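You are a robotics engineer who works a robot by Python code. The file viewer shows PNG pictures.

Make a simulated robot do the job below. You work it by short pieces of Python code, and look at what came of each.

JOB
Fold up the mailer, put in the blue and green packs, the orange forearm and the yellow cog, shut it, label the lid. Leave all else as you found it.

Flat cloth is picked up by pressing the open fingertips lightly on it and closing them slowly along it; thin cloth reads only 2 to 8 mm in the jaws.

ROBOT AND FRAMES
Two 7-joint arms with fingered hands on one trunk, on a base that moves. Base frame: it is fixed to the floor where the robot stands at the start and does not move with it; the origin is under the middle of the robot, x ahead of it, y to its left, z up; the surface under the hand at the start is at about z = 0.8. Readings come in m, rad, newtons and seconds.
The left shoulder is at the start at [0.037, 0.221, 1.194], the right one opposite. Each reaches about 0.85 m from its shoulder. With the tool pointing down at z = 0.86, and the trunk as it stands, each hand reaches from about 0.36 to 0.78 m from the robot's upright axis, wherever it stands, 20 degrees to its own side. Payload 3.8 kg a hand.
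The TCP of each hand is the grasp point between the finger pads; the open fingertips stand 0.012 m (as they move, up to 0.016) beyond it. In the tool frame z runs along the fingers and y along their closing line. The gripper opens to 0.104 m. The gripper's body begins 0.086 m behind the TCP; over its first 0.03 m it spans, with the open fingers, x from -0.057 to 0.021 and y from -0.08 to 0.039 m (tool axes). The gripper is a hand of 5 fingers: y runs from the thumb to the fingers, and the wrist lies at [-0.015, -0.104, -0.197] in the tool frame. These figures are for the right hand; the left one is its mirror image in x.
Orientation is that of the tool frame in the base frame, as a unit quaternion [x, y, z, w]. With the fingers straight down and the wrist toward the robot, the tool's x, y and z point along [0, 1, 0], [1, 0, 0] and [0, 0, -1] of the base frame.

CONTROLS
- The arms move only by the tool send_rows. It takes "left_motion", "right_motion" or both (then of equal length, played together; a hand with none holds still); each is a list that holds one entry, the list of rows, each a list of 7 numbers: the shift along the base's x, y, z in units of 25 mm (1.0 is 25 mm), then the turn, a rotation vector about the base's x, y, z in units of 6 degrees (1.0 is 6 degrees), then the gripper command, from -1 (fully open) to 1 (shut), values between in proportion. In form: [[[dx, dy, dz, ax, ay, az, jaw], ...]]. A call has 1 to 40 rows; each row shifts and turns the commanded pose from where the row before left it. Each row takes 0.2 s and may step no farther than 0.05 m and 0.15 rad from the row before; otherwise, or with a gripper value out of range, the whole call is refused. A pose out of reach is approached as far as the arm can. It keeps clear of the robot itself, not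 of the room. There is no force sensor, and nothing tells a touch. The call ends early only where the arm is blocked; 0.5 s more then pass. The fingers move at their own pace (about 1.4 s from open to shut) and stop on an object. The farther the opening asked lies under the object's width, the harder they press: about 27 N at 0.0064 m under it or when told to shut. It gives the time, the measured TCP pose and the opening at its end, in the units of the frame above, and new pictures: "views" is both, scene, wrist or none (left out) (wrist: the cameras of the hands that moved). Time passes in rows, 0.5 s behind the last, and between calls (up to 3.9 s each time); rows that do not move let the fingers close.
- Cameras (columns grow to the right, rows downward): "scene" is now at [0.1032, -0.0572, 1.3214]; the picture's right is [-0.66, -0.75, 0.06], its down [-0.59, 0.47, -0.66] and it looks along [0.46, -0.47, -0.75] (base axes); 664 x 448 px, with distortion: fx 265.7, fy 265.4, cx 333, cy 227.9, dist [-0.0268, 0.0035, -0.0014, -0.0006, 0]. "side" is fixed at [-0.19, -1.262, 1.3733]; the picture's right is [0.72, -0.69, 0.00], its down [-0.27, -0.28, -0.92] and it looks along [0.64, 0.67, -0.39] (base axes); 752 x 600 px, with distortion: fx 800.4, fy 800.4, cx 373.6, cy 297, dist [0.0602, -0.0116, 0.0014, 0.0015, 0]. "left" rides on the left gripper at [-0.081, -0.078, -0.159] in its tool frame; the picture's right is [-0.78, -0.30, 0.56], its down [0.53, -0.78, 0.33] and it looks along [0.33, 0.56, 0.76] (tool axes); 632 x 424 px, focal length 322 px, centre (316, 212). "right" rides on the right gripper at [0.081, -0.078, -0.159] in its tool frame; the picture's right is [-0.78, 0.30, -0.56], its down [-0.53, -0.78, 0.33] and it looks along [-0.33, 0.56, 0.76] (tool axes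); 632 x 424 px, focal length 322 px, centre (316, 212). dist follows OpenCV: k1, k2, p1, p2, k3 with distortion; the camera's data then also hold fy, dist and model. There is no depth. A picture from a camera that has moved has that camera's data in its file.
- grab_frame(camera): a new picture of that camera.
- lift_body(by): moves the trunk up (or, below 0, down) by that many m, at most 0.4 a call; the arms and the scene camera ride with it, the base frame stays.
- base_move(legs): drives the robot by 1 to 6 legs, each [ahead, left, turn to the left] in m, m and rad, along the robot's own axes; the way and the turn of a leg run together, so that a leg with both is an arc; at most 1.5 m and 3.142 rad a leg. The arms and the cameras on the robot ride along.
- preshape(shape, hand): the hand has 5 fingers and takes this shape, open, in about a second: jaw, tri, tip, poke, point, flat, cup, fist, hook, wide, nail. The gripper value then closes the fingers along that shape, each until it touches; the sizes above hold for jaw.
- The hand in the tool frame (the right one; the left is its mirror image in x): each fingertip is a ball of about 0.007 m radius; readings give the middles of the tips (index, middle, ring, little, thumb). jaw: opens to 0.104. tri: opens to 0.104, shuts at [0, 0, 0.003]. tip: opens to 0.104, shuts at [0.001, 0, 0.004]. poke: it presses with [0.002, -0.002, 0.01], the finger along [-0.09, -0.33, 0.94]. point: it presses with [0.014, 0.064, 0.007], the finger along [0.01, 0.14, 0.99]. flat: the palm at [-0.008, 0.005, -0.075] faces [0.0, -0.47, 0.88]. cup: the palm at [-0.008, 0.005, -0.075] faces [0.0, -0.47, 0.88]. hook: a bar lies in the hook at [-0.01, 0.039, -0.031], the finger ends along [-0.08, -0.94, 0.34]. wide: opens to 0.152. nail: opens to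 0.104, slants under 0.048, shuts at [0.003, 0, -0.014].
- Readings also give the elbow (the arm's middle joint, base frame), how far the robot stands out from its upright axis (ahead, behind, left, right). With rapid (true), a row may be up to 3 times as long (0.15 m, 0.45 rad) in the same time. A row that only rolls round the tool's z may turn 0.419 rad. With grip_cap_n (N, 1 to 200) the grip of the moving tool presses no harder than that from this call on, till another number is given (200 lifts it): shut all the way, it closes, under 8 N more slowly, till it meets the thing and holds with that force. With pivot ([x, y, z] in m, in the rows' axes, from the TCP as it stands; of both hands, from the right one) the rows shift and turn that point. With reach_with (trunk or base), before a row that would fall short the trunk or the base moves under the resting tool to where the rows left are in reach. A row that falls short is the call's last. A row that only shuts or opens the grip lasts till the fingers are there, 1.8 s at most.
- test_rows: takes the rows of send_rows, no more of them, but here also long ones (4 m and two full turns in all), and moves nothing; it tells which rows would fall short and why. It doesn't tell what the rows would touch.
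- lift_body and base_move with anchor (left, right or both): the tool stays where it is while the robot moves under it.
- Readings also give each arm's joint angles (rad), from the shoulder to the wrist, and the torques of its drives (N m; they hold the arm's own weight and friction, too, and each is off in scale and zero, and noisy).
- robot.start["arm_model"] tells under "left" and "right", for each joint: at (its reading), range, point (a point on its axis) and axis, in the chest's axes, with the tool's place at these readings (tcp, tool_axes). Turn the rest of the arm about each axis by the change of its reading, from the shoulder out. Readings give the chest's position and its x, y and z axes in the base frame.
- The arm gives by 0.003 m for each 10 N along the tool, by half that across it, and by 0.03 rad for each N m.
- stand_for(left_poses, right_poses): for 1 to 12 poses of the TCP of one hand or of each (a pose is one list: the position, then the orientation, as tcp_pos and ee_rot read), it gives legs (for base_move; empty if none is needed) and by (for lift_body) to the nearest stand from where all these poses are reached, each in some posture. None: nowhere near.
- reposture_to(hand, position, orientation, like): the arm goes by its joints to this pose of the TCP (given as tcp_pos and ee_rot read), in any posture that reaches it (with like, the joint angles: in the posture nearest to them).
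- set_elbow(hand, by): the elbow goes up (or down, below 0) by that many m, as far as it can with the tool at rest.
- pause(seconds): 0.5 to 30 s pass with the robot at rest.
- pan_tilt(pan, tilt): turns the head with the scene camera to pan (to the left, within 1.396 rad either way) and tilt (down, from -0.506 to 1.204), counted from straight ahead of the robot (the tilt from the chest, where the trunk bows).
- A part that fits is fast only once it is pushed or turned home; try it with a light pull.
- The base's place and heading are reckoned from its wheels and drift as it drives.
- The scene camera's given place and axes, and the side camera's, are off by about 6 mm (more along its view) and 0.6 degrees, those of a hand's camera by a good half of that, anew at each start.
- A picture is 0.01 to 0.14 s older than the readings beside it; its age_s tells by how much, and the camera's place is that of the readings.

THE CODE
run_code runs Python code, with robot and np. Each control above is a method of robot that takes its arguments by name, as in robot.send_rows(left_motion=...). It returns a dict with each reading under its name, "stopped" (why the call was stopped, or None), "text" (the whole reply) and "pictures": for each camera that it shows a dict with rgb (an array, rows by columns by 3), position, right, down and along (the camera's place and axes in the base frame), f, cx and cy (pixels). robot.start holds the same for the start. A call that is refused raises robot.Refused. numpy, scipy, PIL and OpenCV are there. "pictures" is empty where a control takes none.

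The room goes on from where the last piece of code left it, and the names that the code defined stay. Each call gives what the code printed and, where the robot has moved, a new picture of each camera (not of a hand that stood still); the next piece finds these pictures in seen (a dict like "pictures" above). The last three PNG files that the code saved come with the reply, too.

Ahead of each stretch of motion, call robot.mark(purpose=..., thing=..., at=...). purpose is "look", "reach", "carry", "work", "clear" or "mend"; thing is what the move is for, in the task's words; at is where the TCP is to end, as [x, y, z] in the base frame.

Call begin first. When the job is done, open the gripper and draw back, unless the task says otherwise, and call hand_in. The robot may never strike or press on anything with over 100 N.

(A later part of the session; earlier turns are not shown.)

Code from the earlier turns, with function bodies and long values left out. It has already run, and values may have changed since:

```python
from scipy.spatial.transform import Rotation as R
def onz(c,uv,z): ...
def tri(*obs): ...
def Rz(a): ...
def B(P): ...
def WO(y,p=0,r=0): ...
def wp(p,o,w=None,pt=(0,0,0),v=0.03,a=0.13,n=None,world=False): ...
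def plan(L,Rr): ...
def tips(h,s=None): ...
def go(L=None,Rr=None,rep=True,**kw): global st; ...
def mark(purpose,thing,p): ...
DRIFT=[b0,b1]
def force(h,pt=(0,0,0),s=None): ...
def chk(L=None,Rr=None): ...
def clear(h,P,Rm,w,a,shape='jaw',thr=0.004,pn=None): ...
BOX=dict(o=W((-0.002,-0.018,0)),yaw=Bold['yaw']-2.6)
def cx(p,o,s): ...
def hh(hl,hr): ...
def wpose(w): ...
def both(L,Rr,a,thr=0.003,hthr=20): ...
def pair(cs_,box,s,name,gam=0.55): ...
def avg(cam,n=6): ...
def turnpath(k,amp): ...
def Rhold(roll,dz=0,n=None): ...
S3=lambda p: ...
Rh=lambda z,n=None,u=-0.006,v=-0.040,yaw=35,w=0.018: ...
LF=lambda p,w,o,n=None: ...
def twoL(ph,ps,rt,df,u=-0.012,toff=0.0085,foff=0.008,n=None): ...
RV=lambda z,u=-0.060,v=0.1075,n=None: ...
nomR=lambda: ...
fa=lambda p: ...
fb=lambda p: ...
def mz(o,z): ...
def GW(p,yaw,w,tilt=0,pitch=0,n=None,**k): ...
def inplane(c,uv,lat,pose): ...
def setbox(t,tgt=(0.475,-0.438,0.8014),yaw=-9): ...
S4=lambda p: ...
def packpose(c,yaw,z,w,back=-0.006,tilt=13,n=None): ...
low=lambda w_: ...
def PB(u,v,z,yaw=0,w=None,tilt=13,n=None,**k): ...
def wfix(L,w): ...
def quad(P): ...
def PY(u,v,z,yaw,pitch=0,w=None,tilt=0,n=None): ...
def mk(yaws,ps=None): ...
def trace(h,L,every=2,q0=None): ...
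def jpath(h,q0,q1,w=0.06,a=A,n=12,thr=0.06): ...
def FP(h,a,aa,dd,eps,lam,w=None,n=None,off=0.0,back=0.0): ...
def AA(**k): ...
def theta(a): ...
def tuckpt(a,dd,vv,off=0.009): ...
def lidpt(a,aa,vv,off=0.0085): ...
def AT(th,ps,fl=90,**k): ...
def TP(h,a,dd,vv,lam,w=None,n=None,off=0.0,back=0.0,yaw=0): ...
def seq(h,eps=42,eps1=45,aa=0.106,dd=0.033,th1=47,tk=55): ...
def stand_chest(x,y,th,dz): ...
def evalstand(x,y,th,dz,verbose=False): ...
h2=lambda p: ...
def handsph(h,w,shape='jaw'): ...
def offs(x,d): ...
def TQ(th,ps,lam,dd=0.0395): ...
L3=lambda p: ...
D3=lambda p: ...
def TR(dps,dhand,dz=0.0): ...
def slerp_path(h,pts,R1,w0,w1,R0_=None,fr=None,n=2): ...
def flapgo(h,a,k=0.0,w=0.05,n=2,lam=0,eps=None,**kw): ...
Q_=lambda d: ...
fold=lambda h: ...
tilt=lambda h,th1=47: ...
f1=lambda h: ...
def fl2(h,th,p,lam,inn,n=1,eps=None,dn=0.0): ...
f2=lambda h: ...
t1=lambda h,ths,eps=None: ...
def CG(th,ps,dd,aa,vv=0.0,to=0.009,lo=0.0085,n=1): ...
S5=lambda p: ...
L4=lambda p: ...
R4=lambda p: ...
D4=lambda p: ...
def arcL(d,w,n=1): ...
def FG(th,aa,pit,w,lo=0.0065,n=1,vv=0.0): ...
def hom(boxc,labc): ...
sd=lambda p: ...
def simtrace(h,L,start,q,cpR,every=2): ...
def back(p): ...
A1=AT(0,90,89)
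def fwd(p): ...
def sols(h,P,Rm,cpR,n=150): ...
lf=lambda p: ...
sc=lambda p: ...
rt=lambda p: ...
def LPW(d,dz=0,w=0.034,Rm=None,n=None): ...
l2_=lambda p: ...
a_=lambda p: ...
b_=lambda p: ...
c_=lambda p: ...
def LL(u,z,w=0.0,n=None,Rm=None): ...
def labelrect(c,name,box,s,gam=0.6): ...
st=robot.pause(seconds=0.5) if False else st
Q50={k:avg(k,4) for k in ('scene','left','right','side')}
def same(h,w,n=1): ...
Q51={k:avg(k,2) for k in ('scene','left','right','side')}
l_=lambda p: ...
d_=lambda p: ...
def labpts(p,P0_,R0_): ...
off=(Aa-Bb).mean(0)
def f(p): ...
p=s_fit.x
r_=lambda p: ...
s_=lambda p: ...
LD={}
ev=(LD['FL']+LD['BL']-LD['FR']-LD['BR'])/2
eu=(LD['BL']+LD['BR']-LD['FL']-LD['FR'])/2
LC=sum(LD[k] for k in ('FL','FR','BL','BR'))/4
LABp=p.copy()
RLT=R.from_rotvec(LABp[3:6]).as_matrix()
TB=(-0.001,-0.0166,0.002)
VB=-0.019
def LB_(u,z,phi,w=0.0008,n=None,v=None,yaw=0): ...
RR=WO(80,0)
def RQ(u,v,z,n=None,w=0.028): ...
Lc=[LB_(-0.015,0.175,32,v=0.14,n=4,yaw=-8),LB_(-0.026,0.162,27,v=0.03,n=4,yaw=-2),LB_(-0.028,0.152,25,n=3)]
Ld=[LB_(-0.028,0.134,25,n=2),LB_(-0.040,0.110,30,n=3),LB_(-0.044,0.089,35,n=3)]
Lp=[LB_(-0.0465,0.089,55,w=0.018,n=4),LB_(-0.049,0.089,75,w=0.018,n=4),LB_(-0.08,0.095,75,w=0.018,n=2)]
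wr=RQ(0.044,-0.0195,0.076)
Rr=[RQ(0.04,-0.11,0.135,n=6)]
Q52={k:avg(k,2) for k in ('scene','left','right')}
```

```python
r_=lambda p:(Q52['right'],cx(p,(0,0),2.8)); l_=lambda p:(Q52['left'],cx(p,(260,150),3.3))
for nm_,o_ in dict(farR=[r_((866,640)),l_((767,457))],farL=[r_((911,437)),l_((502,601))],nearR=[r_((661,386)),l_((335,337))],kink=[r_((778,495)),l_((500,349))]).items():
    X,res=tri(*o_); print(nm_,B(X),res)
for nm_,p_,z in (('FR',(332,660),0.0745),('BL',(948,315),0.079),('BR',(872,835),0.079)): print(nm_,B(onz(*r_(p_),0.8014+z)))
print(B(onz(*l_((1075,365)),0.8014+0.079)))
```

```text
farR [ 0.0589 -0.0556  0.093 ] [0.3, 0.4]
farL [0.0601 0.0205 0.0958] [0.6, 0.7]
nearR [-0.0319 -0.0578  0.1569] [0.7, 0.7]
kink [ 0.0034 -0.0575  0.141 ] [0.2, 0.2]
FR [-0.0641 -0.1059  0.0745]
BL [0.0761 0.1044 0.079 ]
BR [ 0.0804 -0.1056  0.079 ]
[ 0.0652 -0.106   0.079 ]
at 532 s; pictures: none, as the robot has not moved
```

```python
def LB_(u,z,phi,w=0.0008,n=None,v=None,yaw=0): return wp((u,VB if v is None else v,z),WO(yaw,90-phi,-1.5)@RLT.T,w,pt=TB,n=n)
RR=WO(80,4)
Ld=[LB_(-0.025,0.137,25,n=2),LB_(-0.038,0.111,30,n=3),LB_(-0.043,0.091,35,n=3)]
Rr=[2,RQ(0.043,-0.08,0.125,n=3),RQ(0.044,-0.024,0.100,n=4),RQ(0.044,-0.022,0.087,n=2)]
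both(Ld,Rr,A1,hthr=25)
mark('mend','label',Ld[-1])
go(Ld,Rr,views='none'); print(force('left'),force('right'),tips('right')[[0,1,4]])
Q53={k:avg(k,2) for k in ('scene','left','right')}
labelrect(Q53['right'],'/tmp/b.png',(0,40,420,424),2.8)
labelrect(Q53['left'],'/tmp/c.png',(260,130,620,400),3.3)
print(st['left_fingertips'])
```

```text
left tcp [-0.0363 -0.0202  0.1066] err mm [-0.5 -1.4  0.5] deg 0.2 w 0.0023 
   index [-0.0352 -0.0255  0.1013] thumb [-0.0435 -0.0205  0.0915] elbow [-0.35  0.23  0.07] 
   q [0.604, 0.164, -1.194, 1.82, -1.18, -1.562, 1.136] tau [9.44, -4.48, 3.52, 6.3, -0.96, 0.32, 0.17]
right tcp [ 0.0427 -0.0215  0.0998] err mm [-1.1  1.2  2.3] deg 0.2 w 0.0262 
   index [0.0375 0.0004 0.0969] thumb [ 0.0395 -0.0434  0.0955] elbow [-0.23 -0.31  0.23] 
   q [1.323, 0.379, -1.007, 1.218, 1.548, -1.258, -0.766] tau [18.29, 0.46, 5.04, 2.05, 0.65, 0.84, 0.04]
(array([0.9, 0.7, 0.8]), array([ 0.35, -0.46,  0.35,  0.47,  0.14, -0.04, -0.07])) (array([-0.8, -1.2,  1.2]), array([ 1.61,  0.58, -1.71,  0.02,  0.09,  0.05, -0.  ])) [[ 0.0375  0.0004  0.0969]
 [ 0.0554 -0.002   0.097 ]
 [ 0.0395 -0.0434  0.0955]]
[[-0.0063, -0.0038, 0.0017], [0.009, -0.0041, 0.0028], [0.025, -0.0051, -0.0638], [0.0368, -0.0061, -0.0692], [-0.0011, -0.0166, 0.0019]]
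at 535 s; pictures: scene, right, left, side, b.png, c.png
```

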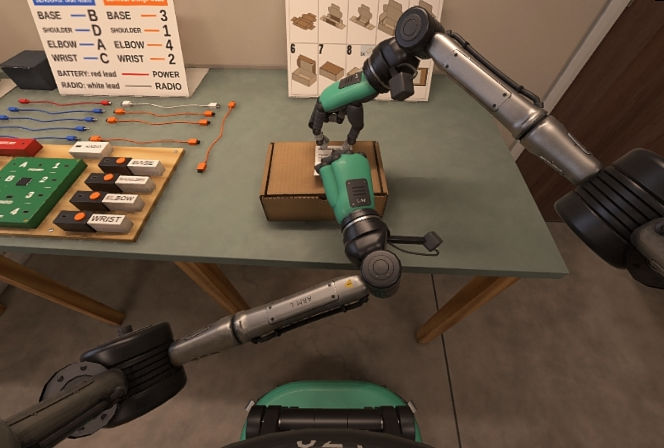

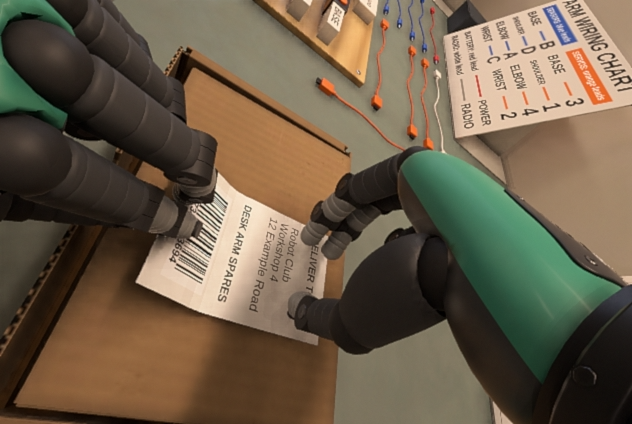

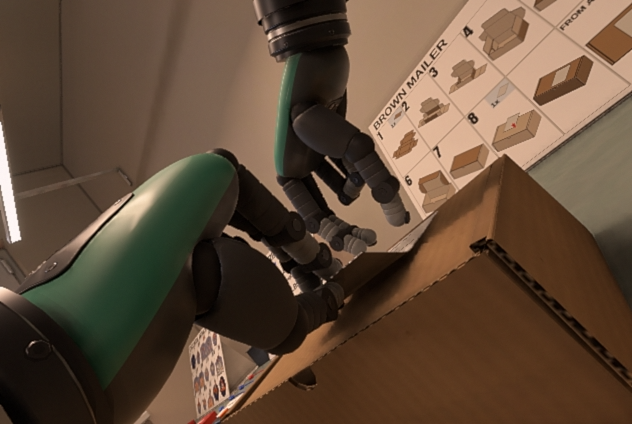

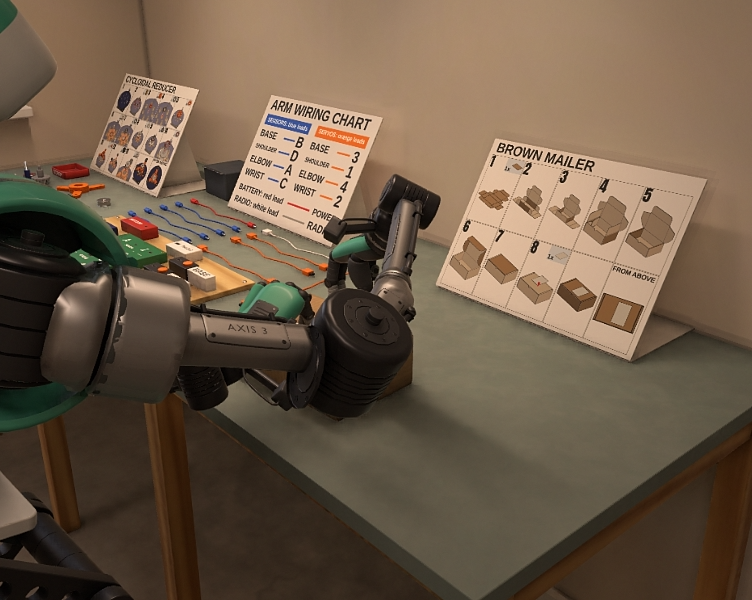

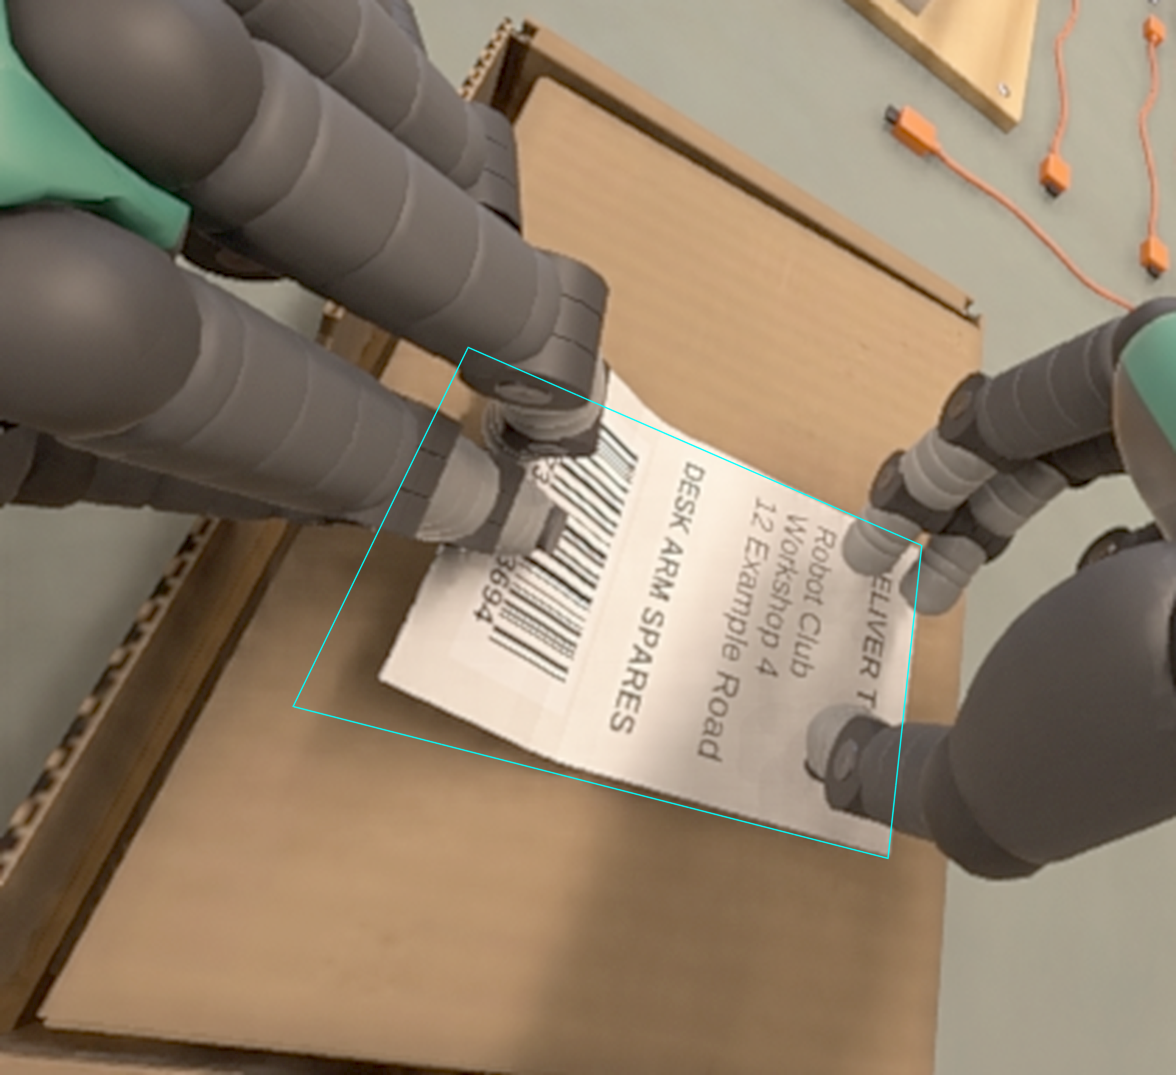

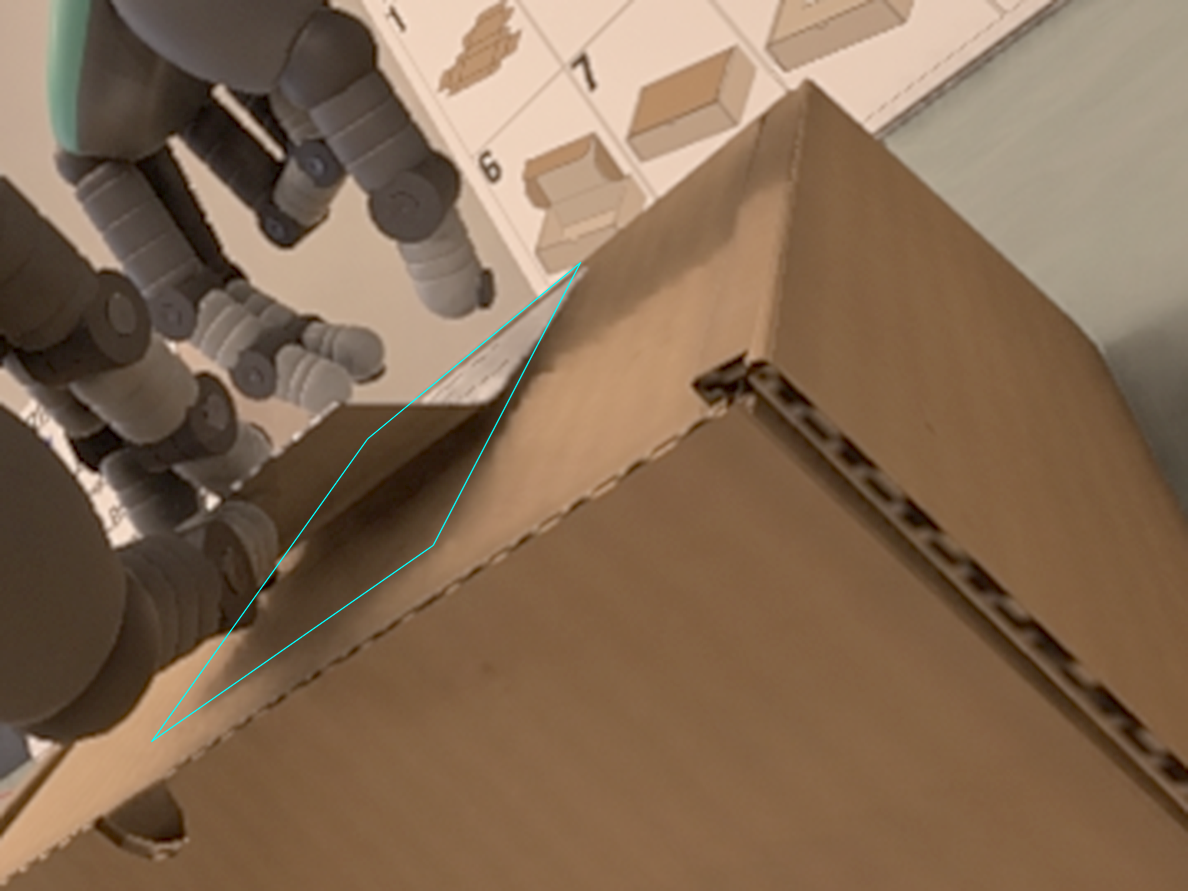

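```python
Rr=[RQ(0.044,-0.022,0.077,n=2),RQ(0.044,-0.022,0.068,n=3),2]
mark('work','label',Rr[1])
go(None,Rr,views='none',grip_cap_n=200); print(force('right'),tips('right')[[0,1,4]])
w1=LB_(-0.043,0.091,35,w=0.02,n=1)
mark('clear','label',w1)
go([w1,1],views='none',grip_cap_n=200); print(force('left'),force('right'))
Q54={k:avg(k,2) for k in ('left','right')}
labelrect(Q54['right'],'/tmp/b.png',(0,40,420,424),2.8)
pair([Q53['left'],Q54['left']],(260,180,460,350),4,'/tmp/c.png',0.5)
print(st['left_fingertips'])
```

```text
right tcp [ 0.044  -0.0223  0.0882] err mm [0.2 0.4 9.7] deg 0.5 w 0.0273 
   index [ 0.0388 -0.0005  0.0852] thumb [ 0.0403 -0.0426  0.0838] elbow [-0.23 -0.31  0.23] 
   q [1.307, 0.372, -1.011, 1.204, 1.536, -1.244, -0.782] tau [10.93, -0.31, 1.12, 0.16, -0.5, -0.1, -0.05]
(array([-0.9, -2.4, 14. ]), array([ 1.11, -0.59, -0.75,  0.14, -0.11, -0.06,  0.01])) [[ 0.0388 -0.0005  0.0852]
 [ 0.0568 -0.0029  0.0854]
 [ 0.0403 -0.0426  0.0838]]
left tcp [-0.0362 -0.0195  0.107 ] err mm [-0.4 -0.7  0.9] deg 0.2 w 0.02 
   index [-0.0207 -0.026   0.1176] thumb [-0.0442 -0.0188  0.0883] elbow [-0.35  0.23  0.07] 
   q [0.604, 0.164, -1.194, 1.815, -1.18, -1.56, 1.14] tau [9.77, -4.72, 3.9, 6.37, -1.0, 0.34, 0.16]
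(array([0.3, 0.6, 0.5]), array([ 0.38, -0.73,  0.5 ,  0.53,  0.17, -0.05, -0.09])) (array([-0.5, -1.6, 13.9]), array([ 0.59,  0.07, -0.59,  0.29, -0.03,  0.  , -0.01]))
[[-0.0086, 0.0173, 0.0044], [0.0074, 0.0179, 0.0048], [0.0243, -0.0077, -0.0551], [0.0369, -0.0078, -0.0619], [-0.0006, -0.0201, 0.0035]]
at 539 s; pictures: scene, right, left, side, b.png, c.png
```

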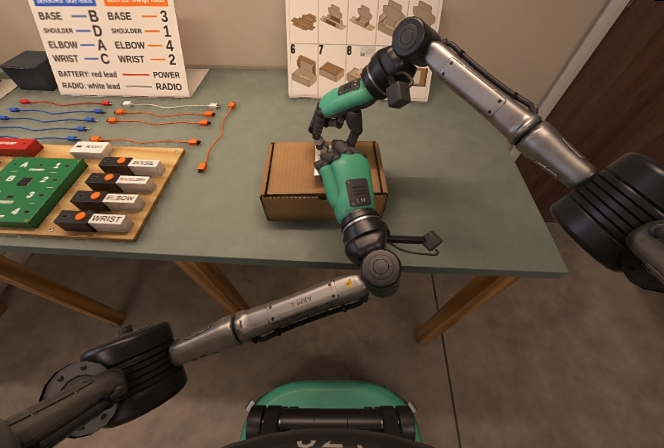

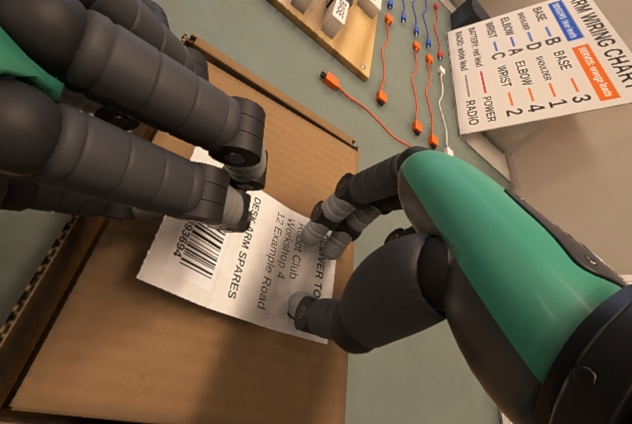

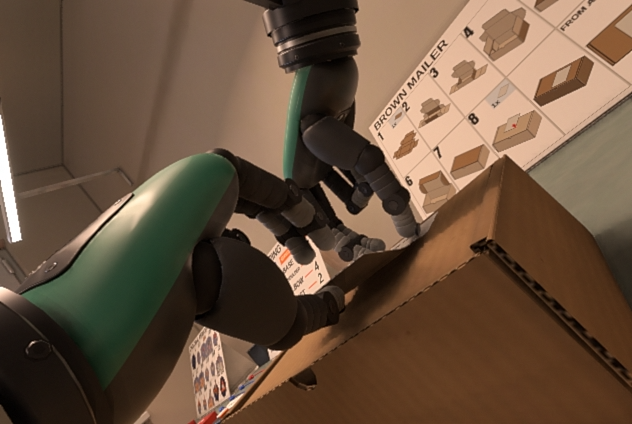

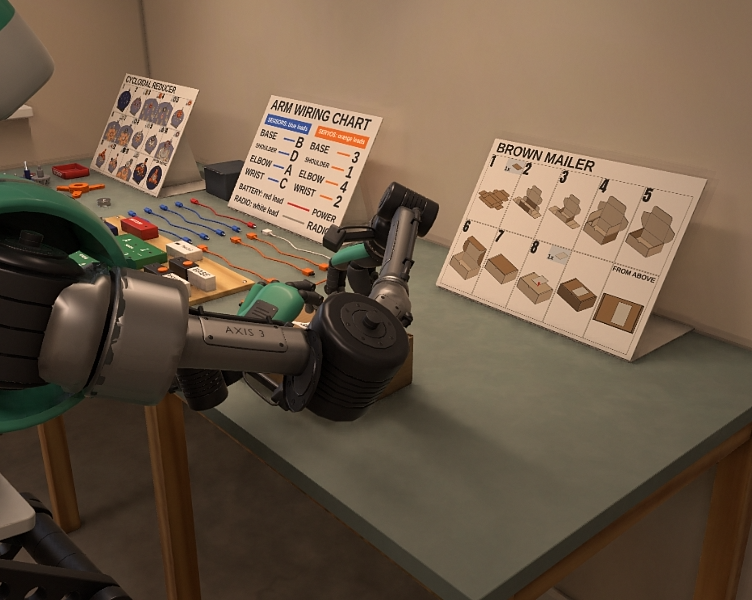

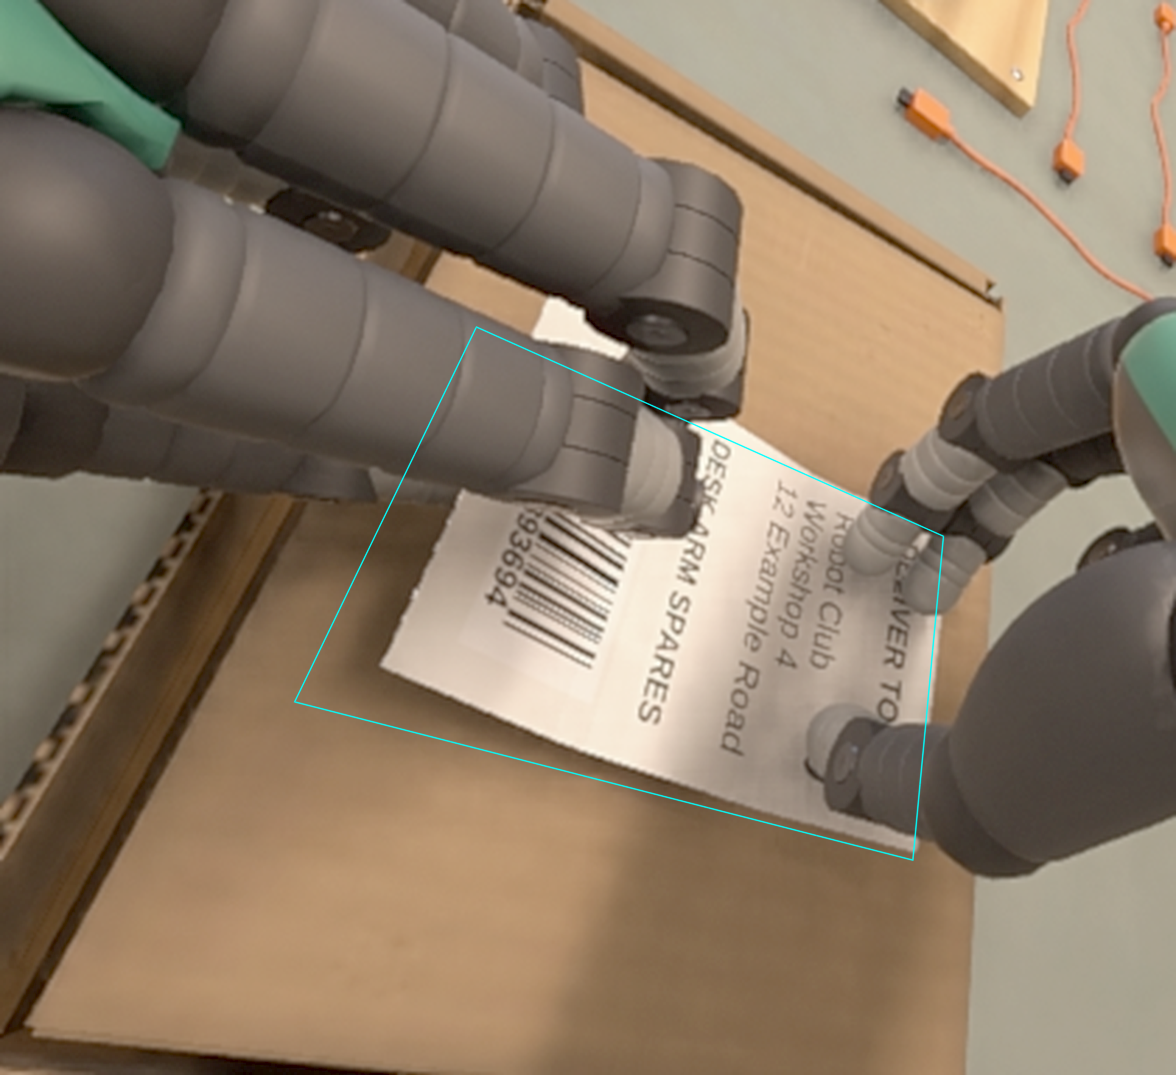

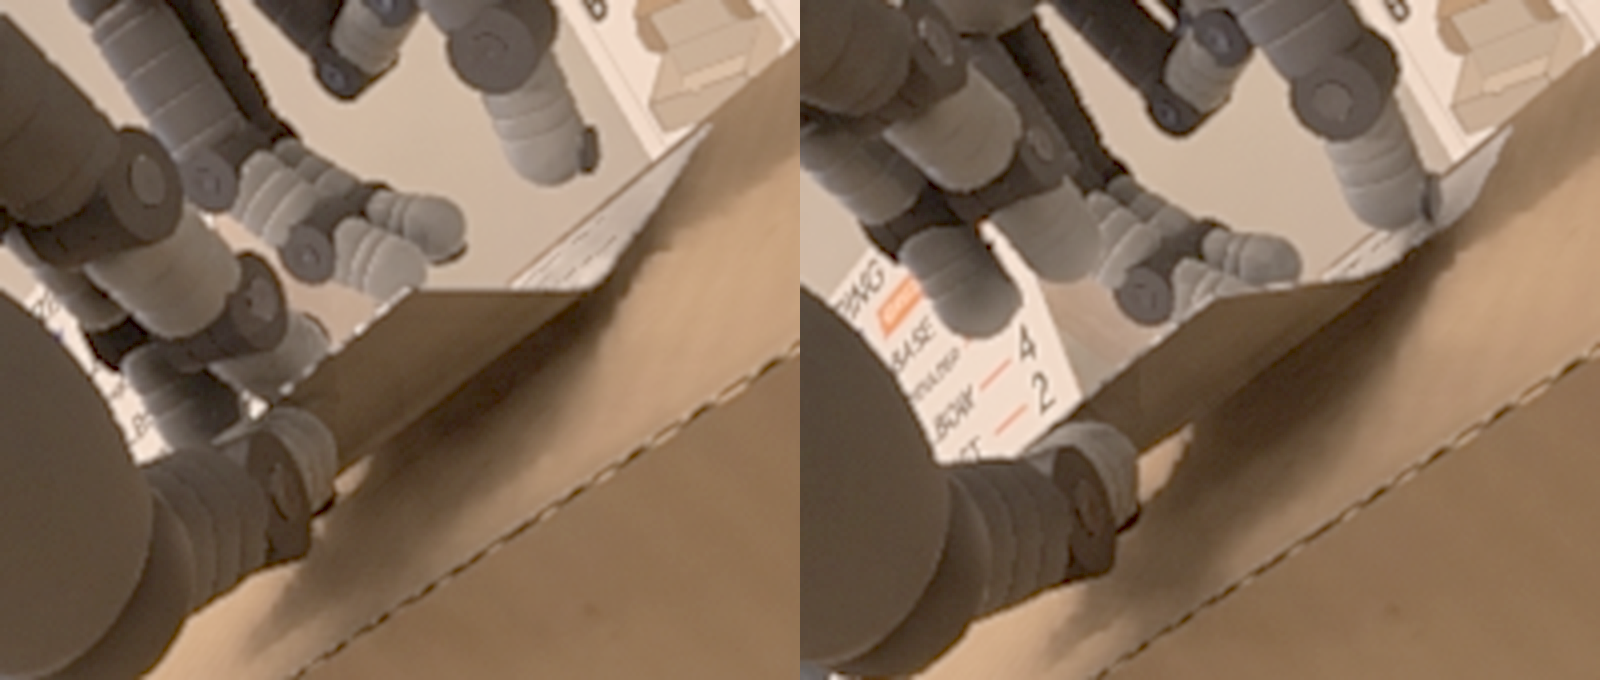

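```python
TB=(-0.0006,-0.0201,0.0035)
L=[LB_(-0.047,0.0875,48,w=0.02,n=3),LB_(-0.052,0.0875,60,w=0.02,n=3)]
both(L,None,A1,hthr=20)
mark('clear','label',L[-1])
go(L,views='none'); print(force('left'),force('right'))
Q55={k:avg(k,2) for k in ('left','right')}
labelrect(Q55['right'],'/tmp/b.png',(0,40,420,424),2.8)
pair([Q54['left'],Q55['left']],(260,180,460,350),4,'/tmp/c.png',0.5)
print(st['left_fingertips'])
```

```text
left tcp [-0.0375 -0.0205  0.1002] err mm [-0.7 -0.7 -0.8] deg 0.5 w 0.0193 
   index [-0.019  -0.027   0.1032] thumb [-0.0511 -0.0196  0.0882] elbow [-0.35  0.2   0.07] 
   q [0.614, 0.044, -1.002, 1.899, -0.785, -1.667, 0.754] tau [10.1, -5.07, 3.27, 6.07, -0.86, 0.68, 0.19]
(array([0.1, 0.5, 0.4]), array([ 0.03, -0.26,  0.63,  0.29,  0.11, -0.01, -0.04])) (array([ 0.1, -0.9, 13.7]), array([ 0.77, -0.47, -0.49,  0.12, -0.1 , -0.04,  0.02]))
[[-0.0086, 0.0173, 0.0044], [0.0074, 0.0179, 0.0048], [0.0243, -0.0077, -0.0551], [0.0369, -0.0078, -0.0619], [-0.0003, -0.0179, 0.0032]]
at 541 s; pictures: scene, left, side, b.png, c.png
```

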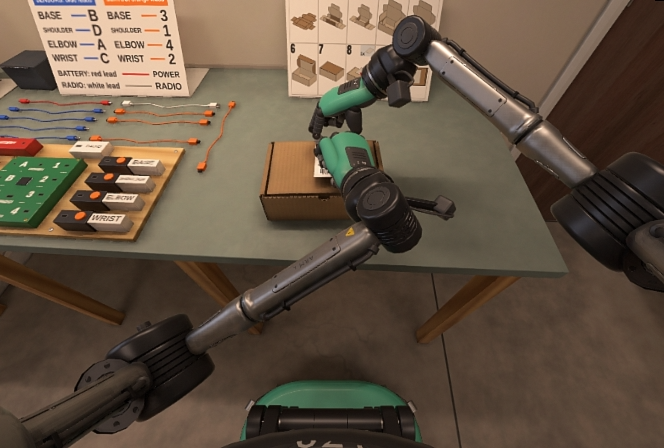

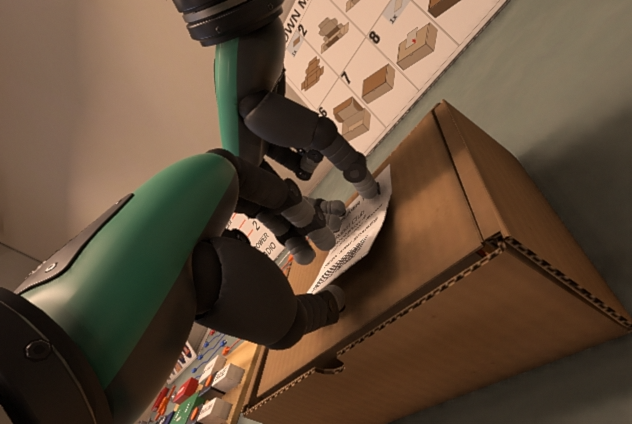

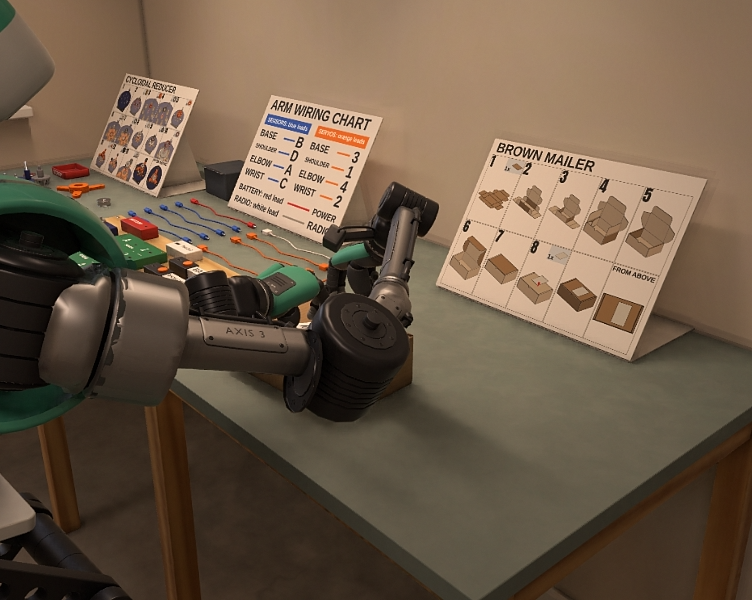

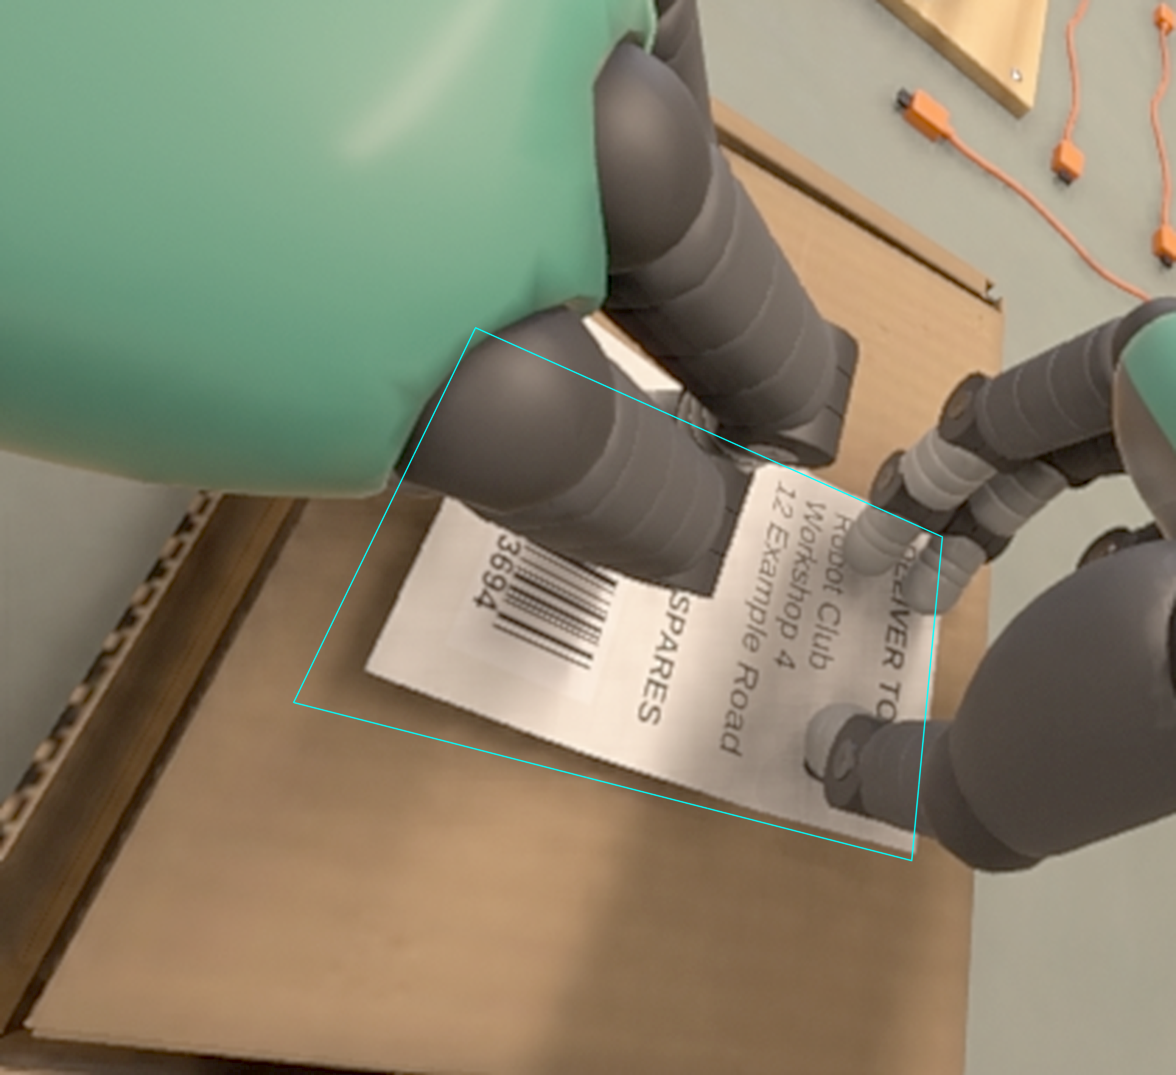

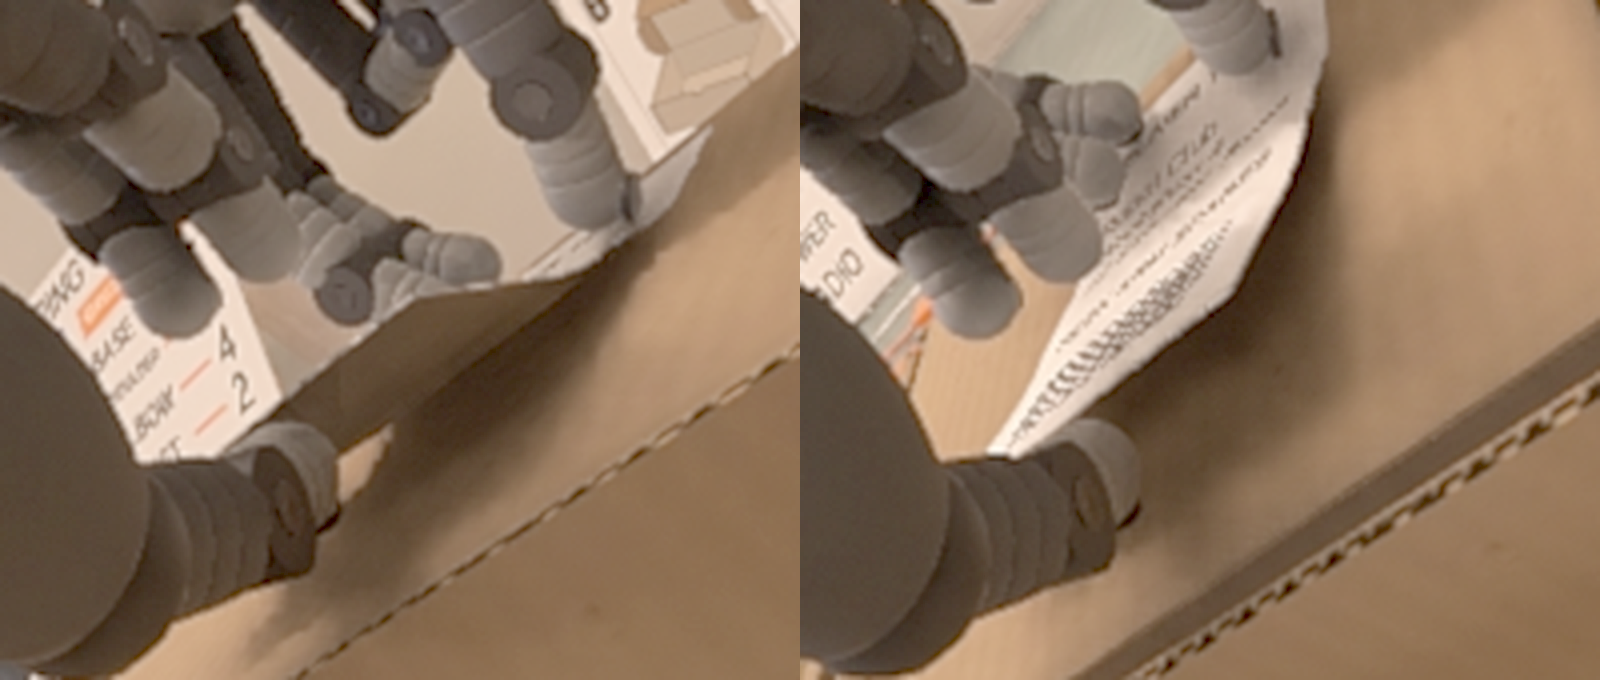

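```python
L=[LB_(-0.073,0.091,60,w=0.02,n=3)]
mark('clear','label',L[-1])
go(L,views='none'); print(force('left'),force('right'))
Q56={k:avg(k,2) for k in ('left','right')}
labelrect(Q56['right'],'/tmp/b.png',(0,40,420,424),2.5)
pair([Q55['left'],Q56['left']],(260,150,480,350),3.6,'/tmp/c.png',0.5)
```

```text
left tcp [-0.0574 -0.0212  0.1036] err mm [ 0.4 -1.5 -0.9] deg 0.5 w 0.0193 
   index [-0.0389 -0.0278  0.1067] thumb [-0.0709 -0.0204  0.0915] elbow [-0.35  0.2   0.07] 
   q [0.588, 0.049, -1.03, 1.955, -0.819, -1.707, 0.742] tau [9.56, -5.46, 3.16, 5.75, -0.87, 0.59, 0.18]
(array([0.5, 0.3, 0.4]), array([ 0.15, -0.67,  0.62,  0.03,  0.09, -0.04, -0.04])) (array([ 0.3, -1.3, 13.5]), array([ 0.48, -0.09, -0.39, -0.13,  0.01, -0.01, -0.  ]))
at 542 s; pictures: scene, right, left, side, b.png, c.png
```

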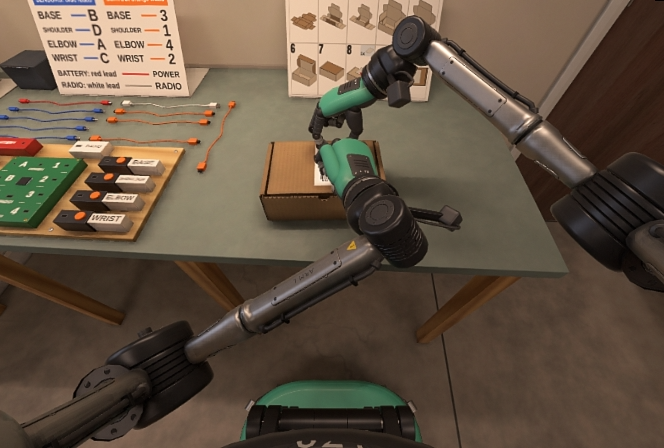

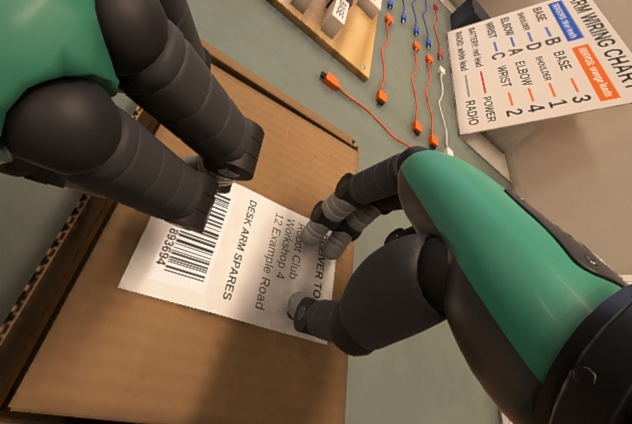

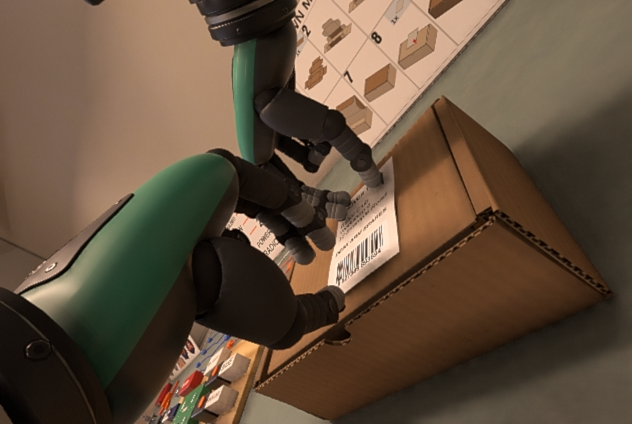

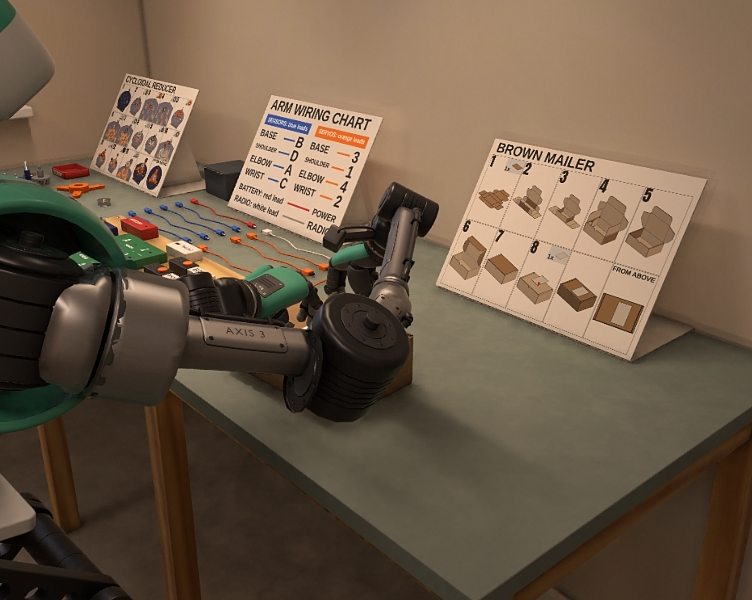

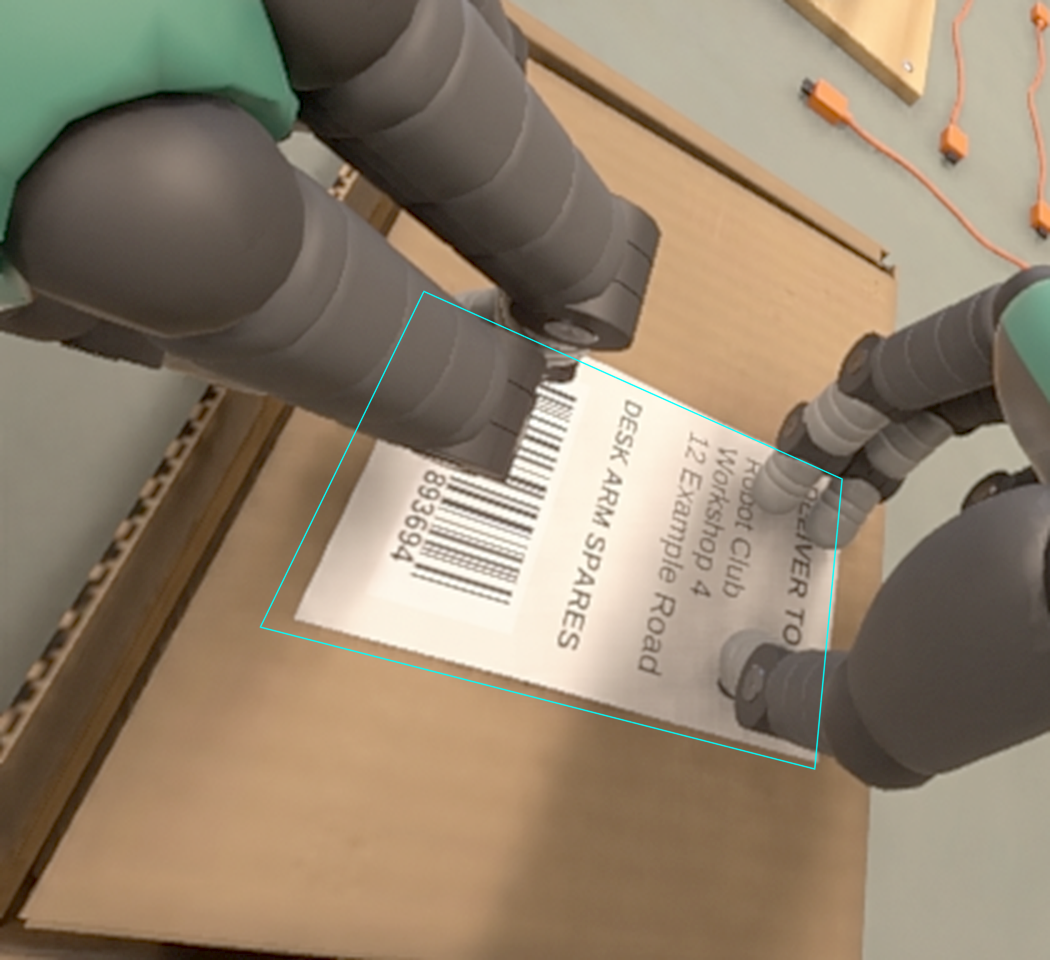

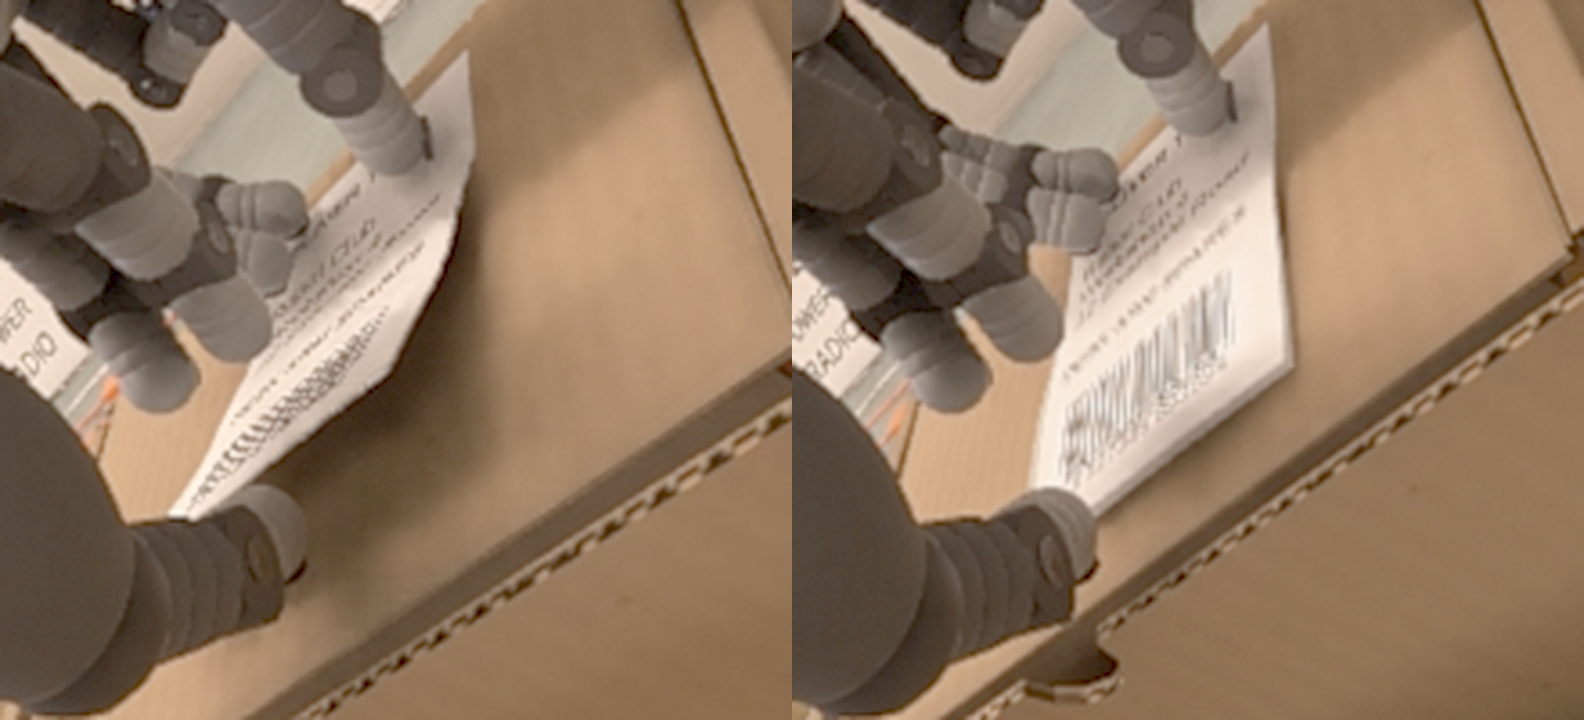

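```python
R1=WO(0,45)
L=slerp_path('left',[(-0.075,0.01,0.118),(-0.07,0.08,0.14),(-0.04,0.17,0.175),(0.01,0.26,0.20)],R1,0.02,0.104,fr=[0.1,0.35,0.7,1],n=3)
Rr=[7,RQ(0.044,-0.022,0.088,n=3),RQ(0.020,-0.021,0.092,n=2)]
ps,n=plan(L,Rr); print(min(hh((a[0],a[1],(1-a[2])/2*0.104),(b[0],b[1],0.028)) for a,b in zip(ps['left'],ps['right'])))
both(L,None,A1,hthr=15)
if chk(L,Rr):
    mark('clear','label',L[-1])
    go(L,Rr,views='none'); print(force('right'))
    Q57={k:avg(k,3) for k in ('scene','right')}
    labelrect(Q57['right'],'/tmp/b.png',(40,40,460,424),2.8)
    labelrect(Q57['scene'],'/tmp/a.png',(240,100,420,240),6)
```

```text
(40, 'index', 'cam')
12 rows: ok
left tcp [0.0097 0.2604 0.1993] err mm [-0.3  0.4 -0.7] deg 0.2 w 0.0951 
   index [0.0537 0.2514 0.239 ] thumb [-0.0306  0.26    0.1572] elbow [-0.46  0.46  0.16] 
   q [0.129, 0.979, -0.028, 2.344, 0.068, -0.855, 0.932] tau [7.3, 8.25, 6.62, 4.2, -0.68, 0.79, 0.26]
right tcp [ 0.018  -0.0206  0.1058] err mm [-1.8  1.2  3.3] deg 0.2 w 0.0285 
   index [0.0128 0.0013 0.1029] thumb [ 0.0138 -0.0406  0.1012] elbow [-0.24 -0.33  0.23] 
   q [1.288, 0.44, -0.997, 1.368, 1.527, -1.26, -0.682] tau [17.74, -0.21, 5.13, 1.6, 0.63, 0.79, 0.04]
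(array([-0.4, -1.7,  1.6]), array([ 1.99, -0.07, -1.56, -0.4 ,  0.05, -0.01, -0.02]))
at 547 s; pictures: scene, right, left, side, b.png, a.png
```

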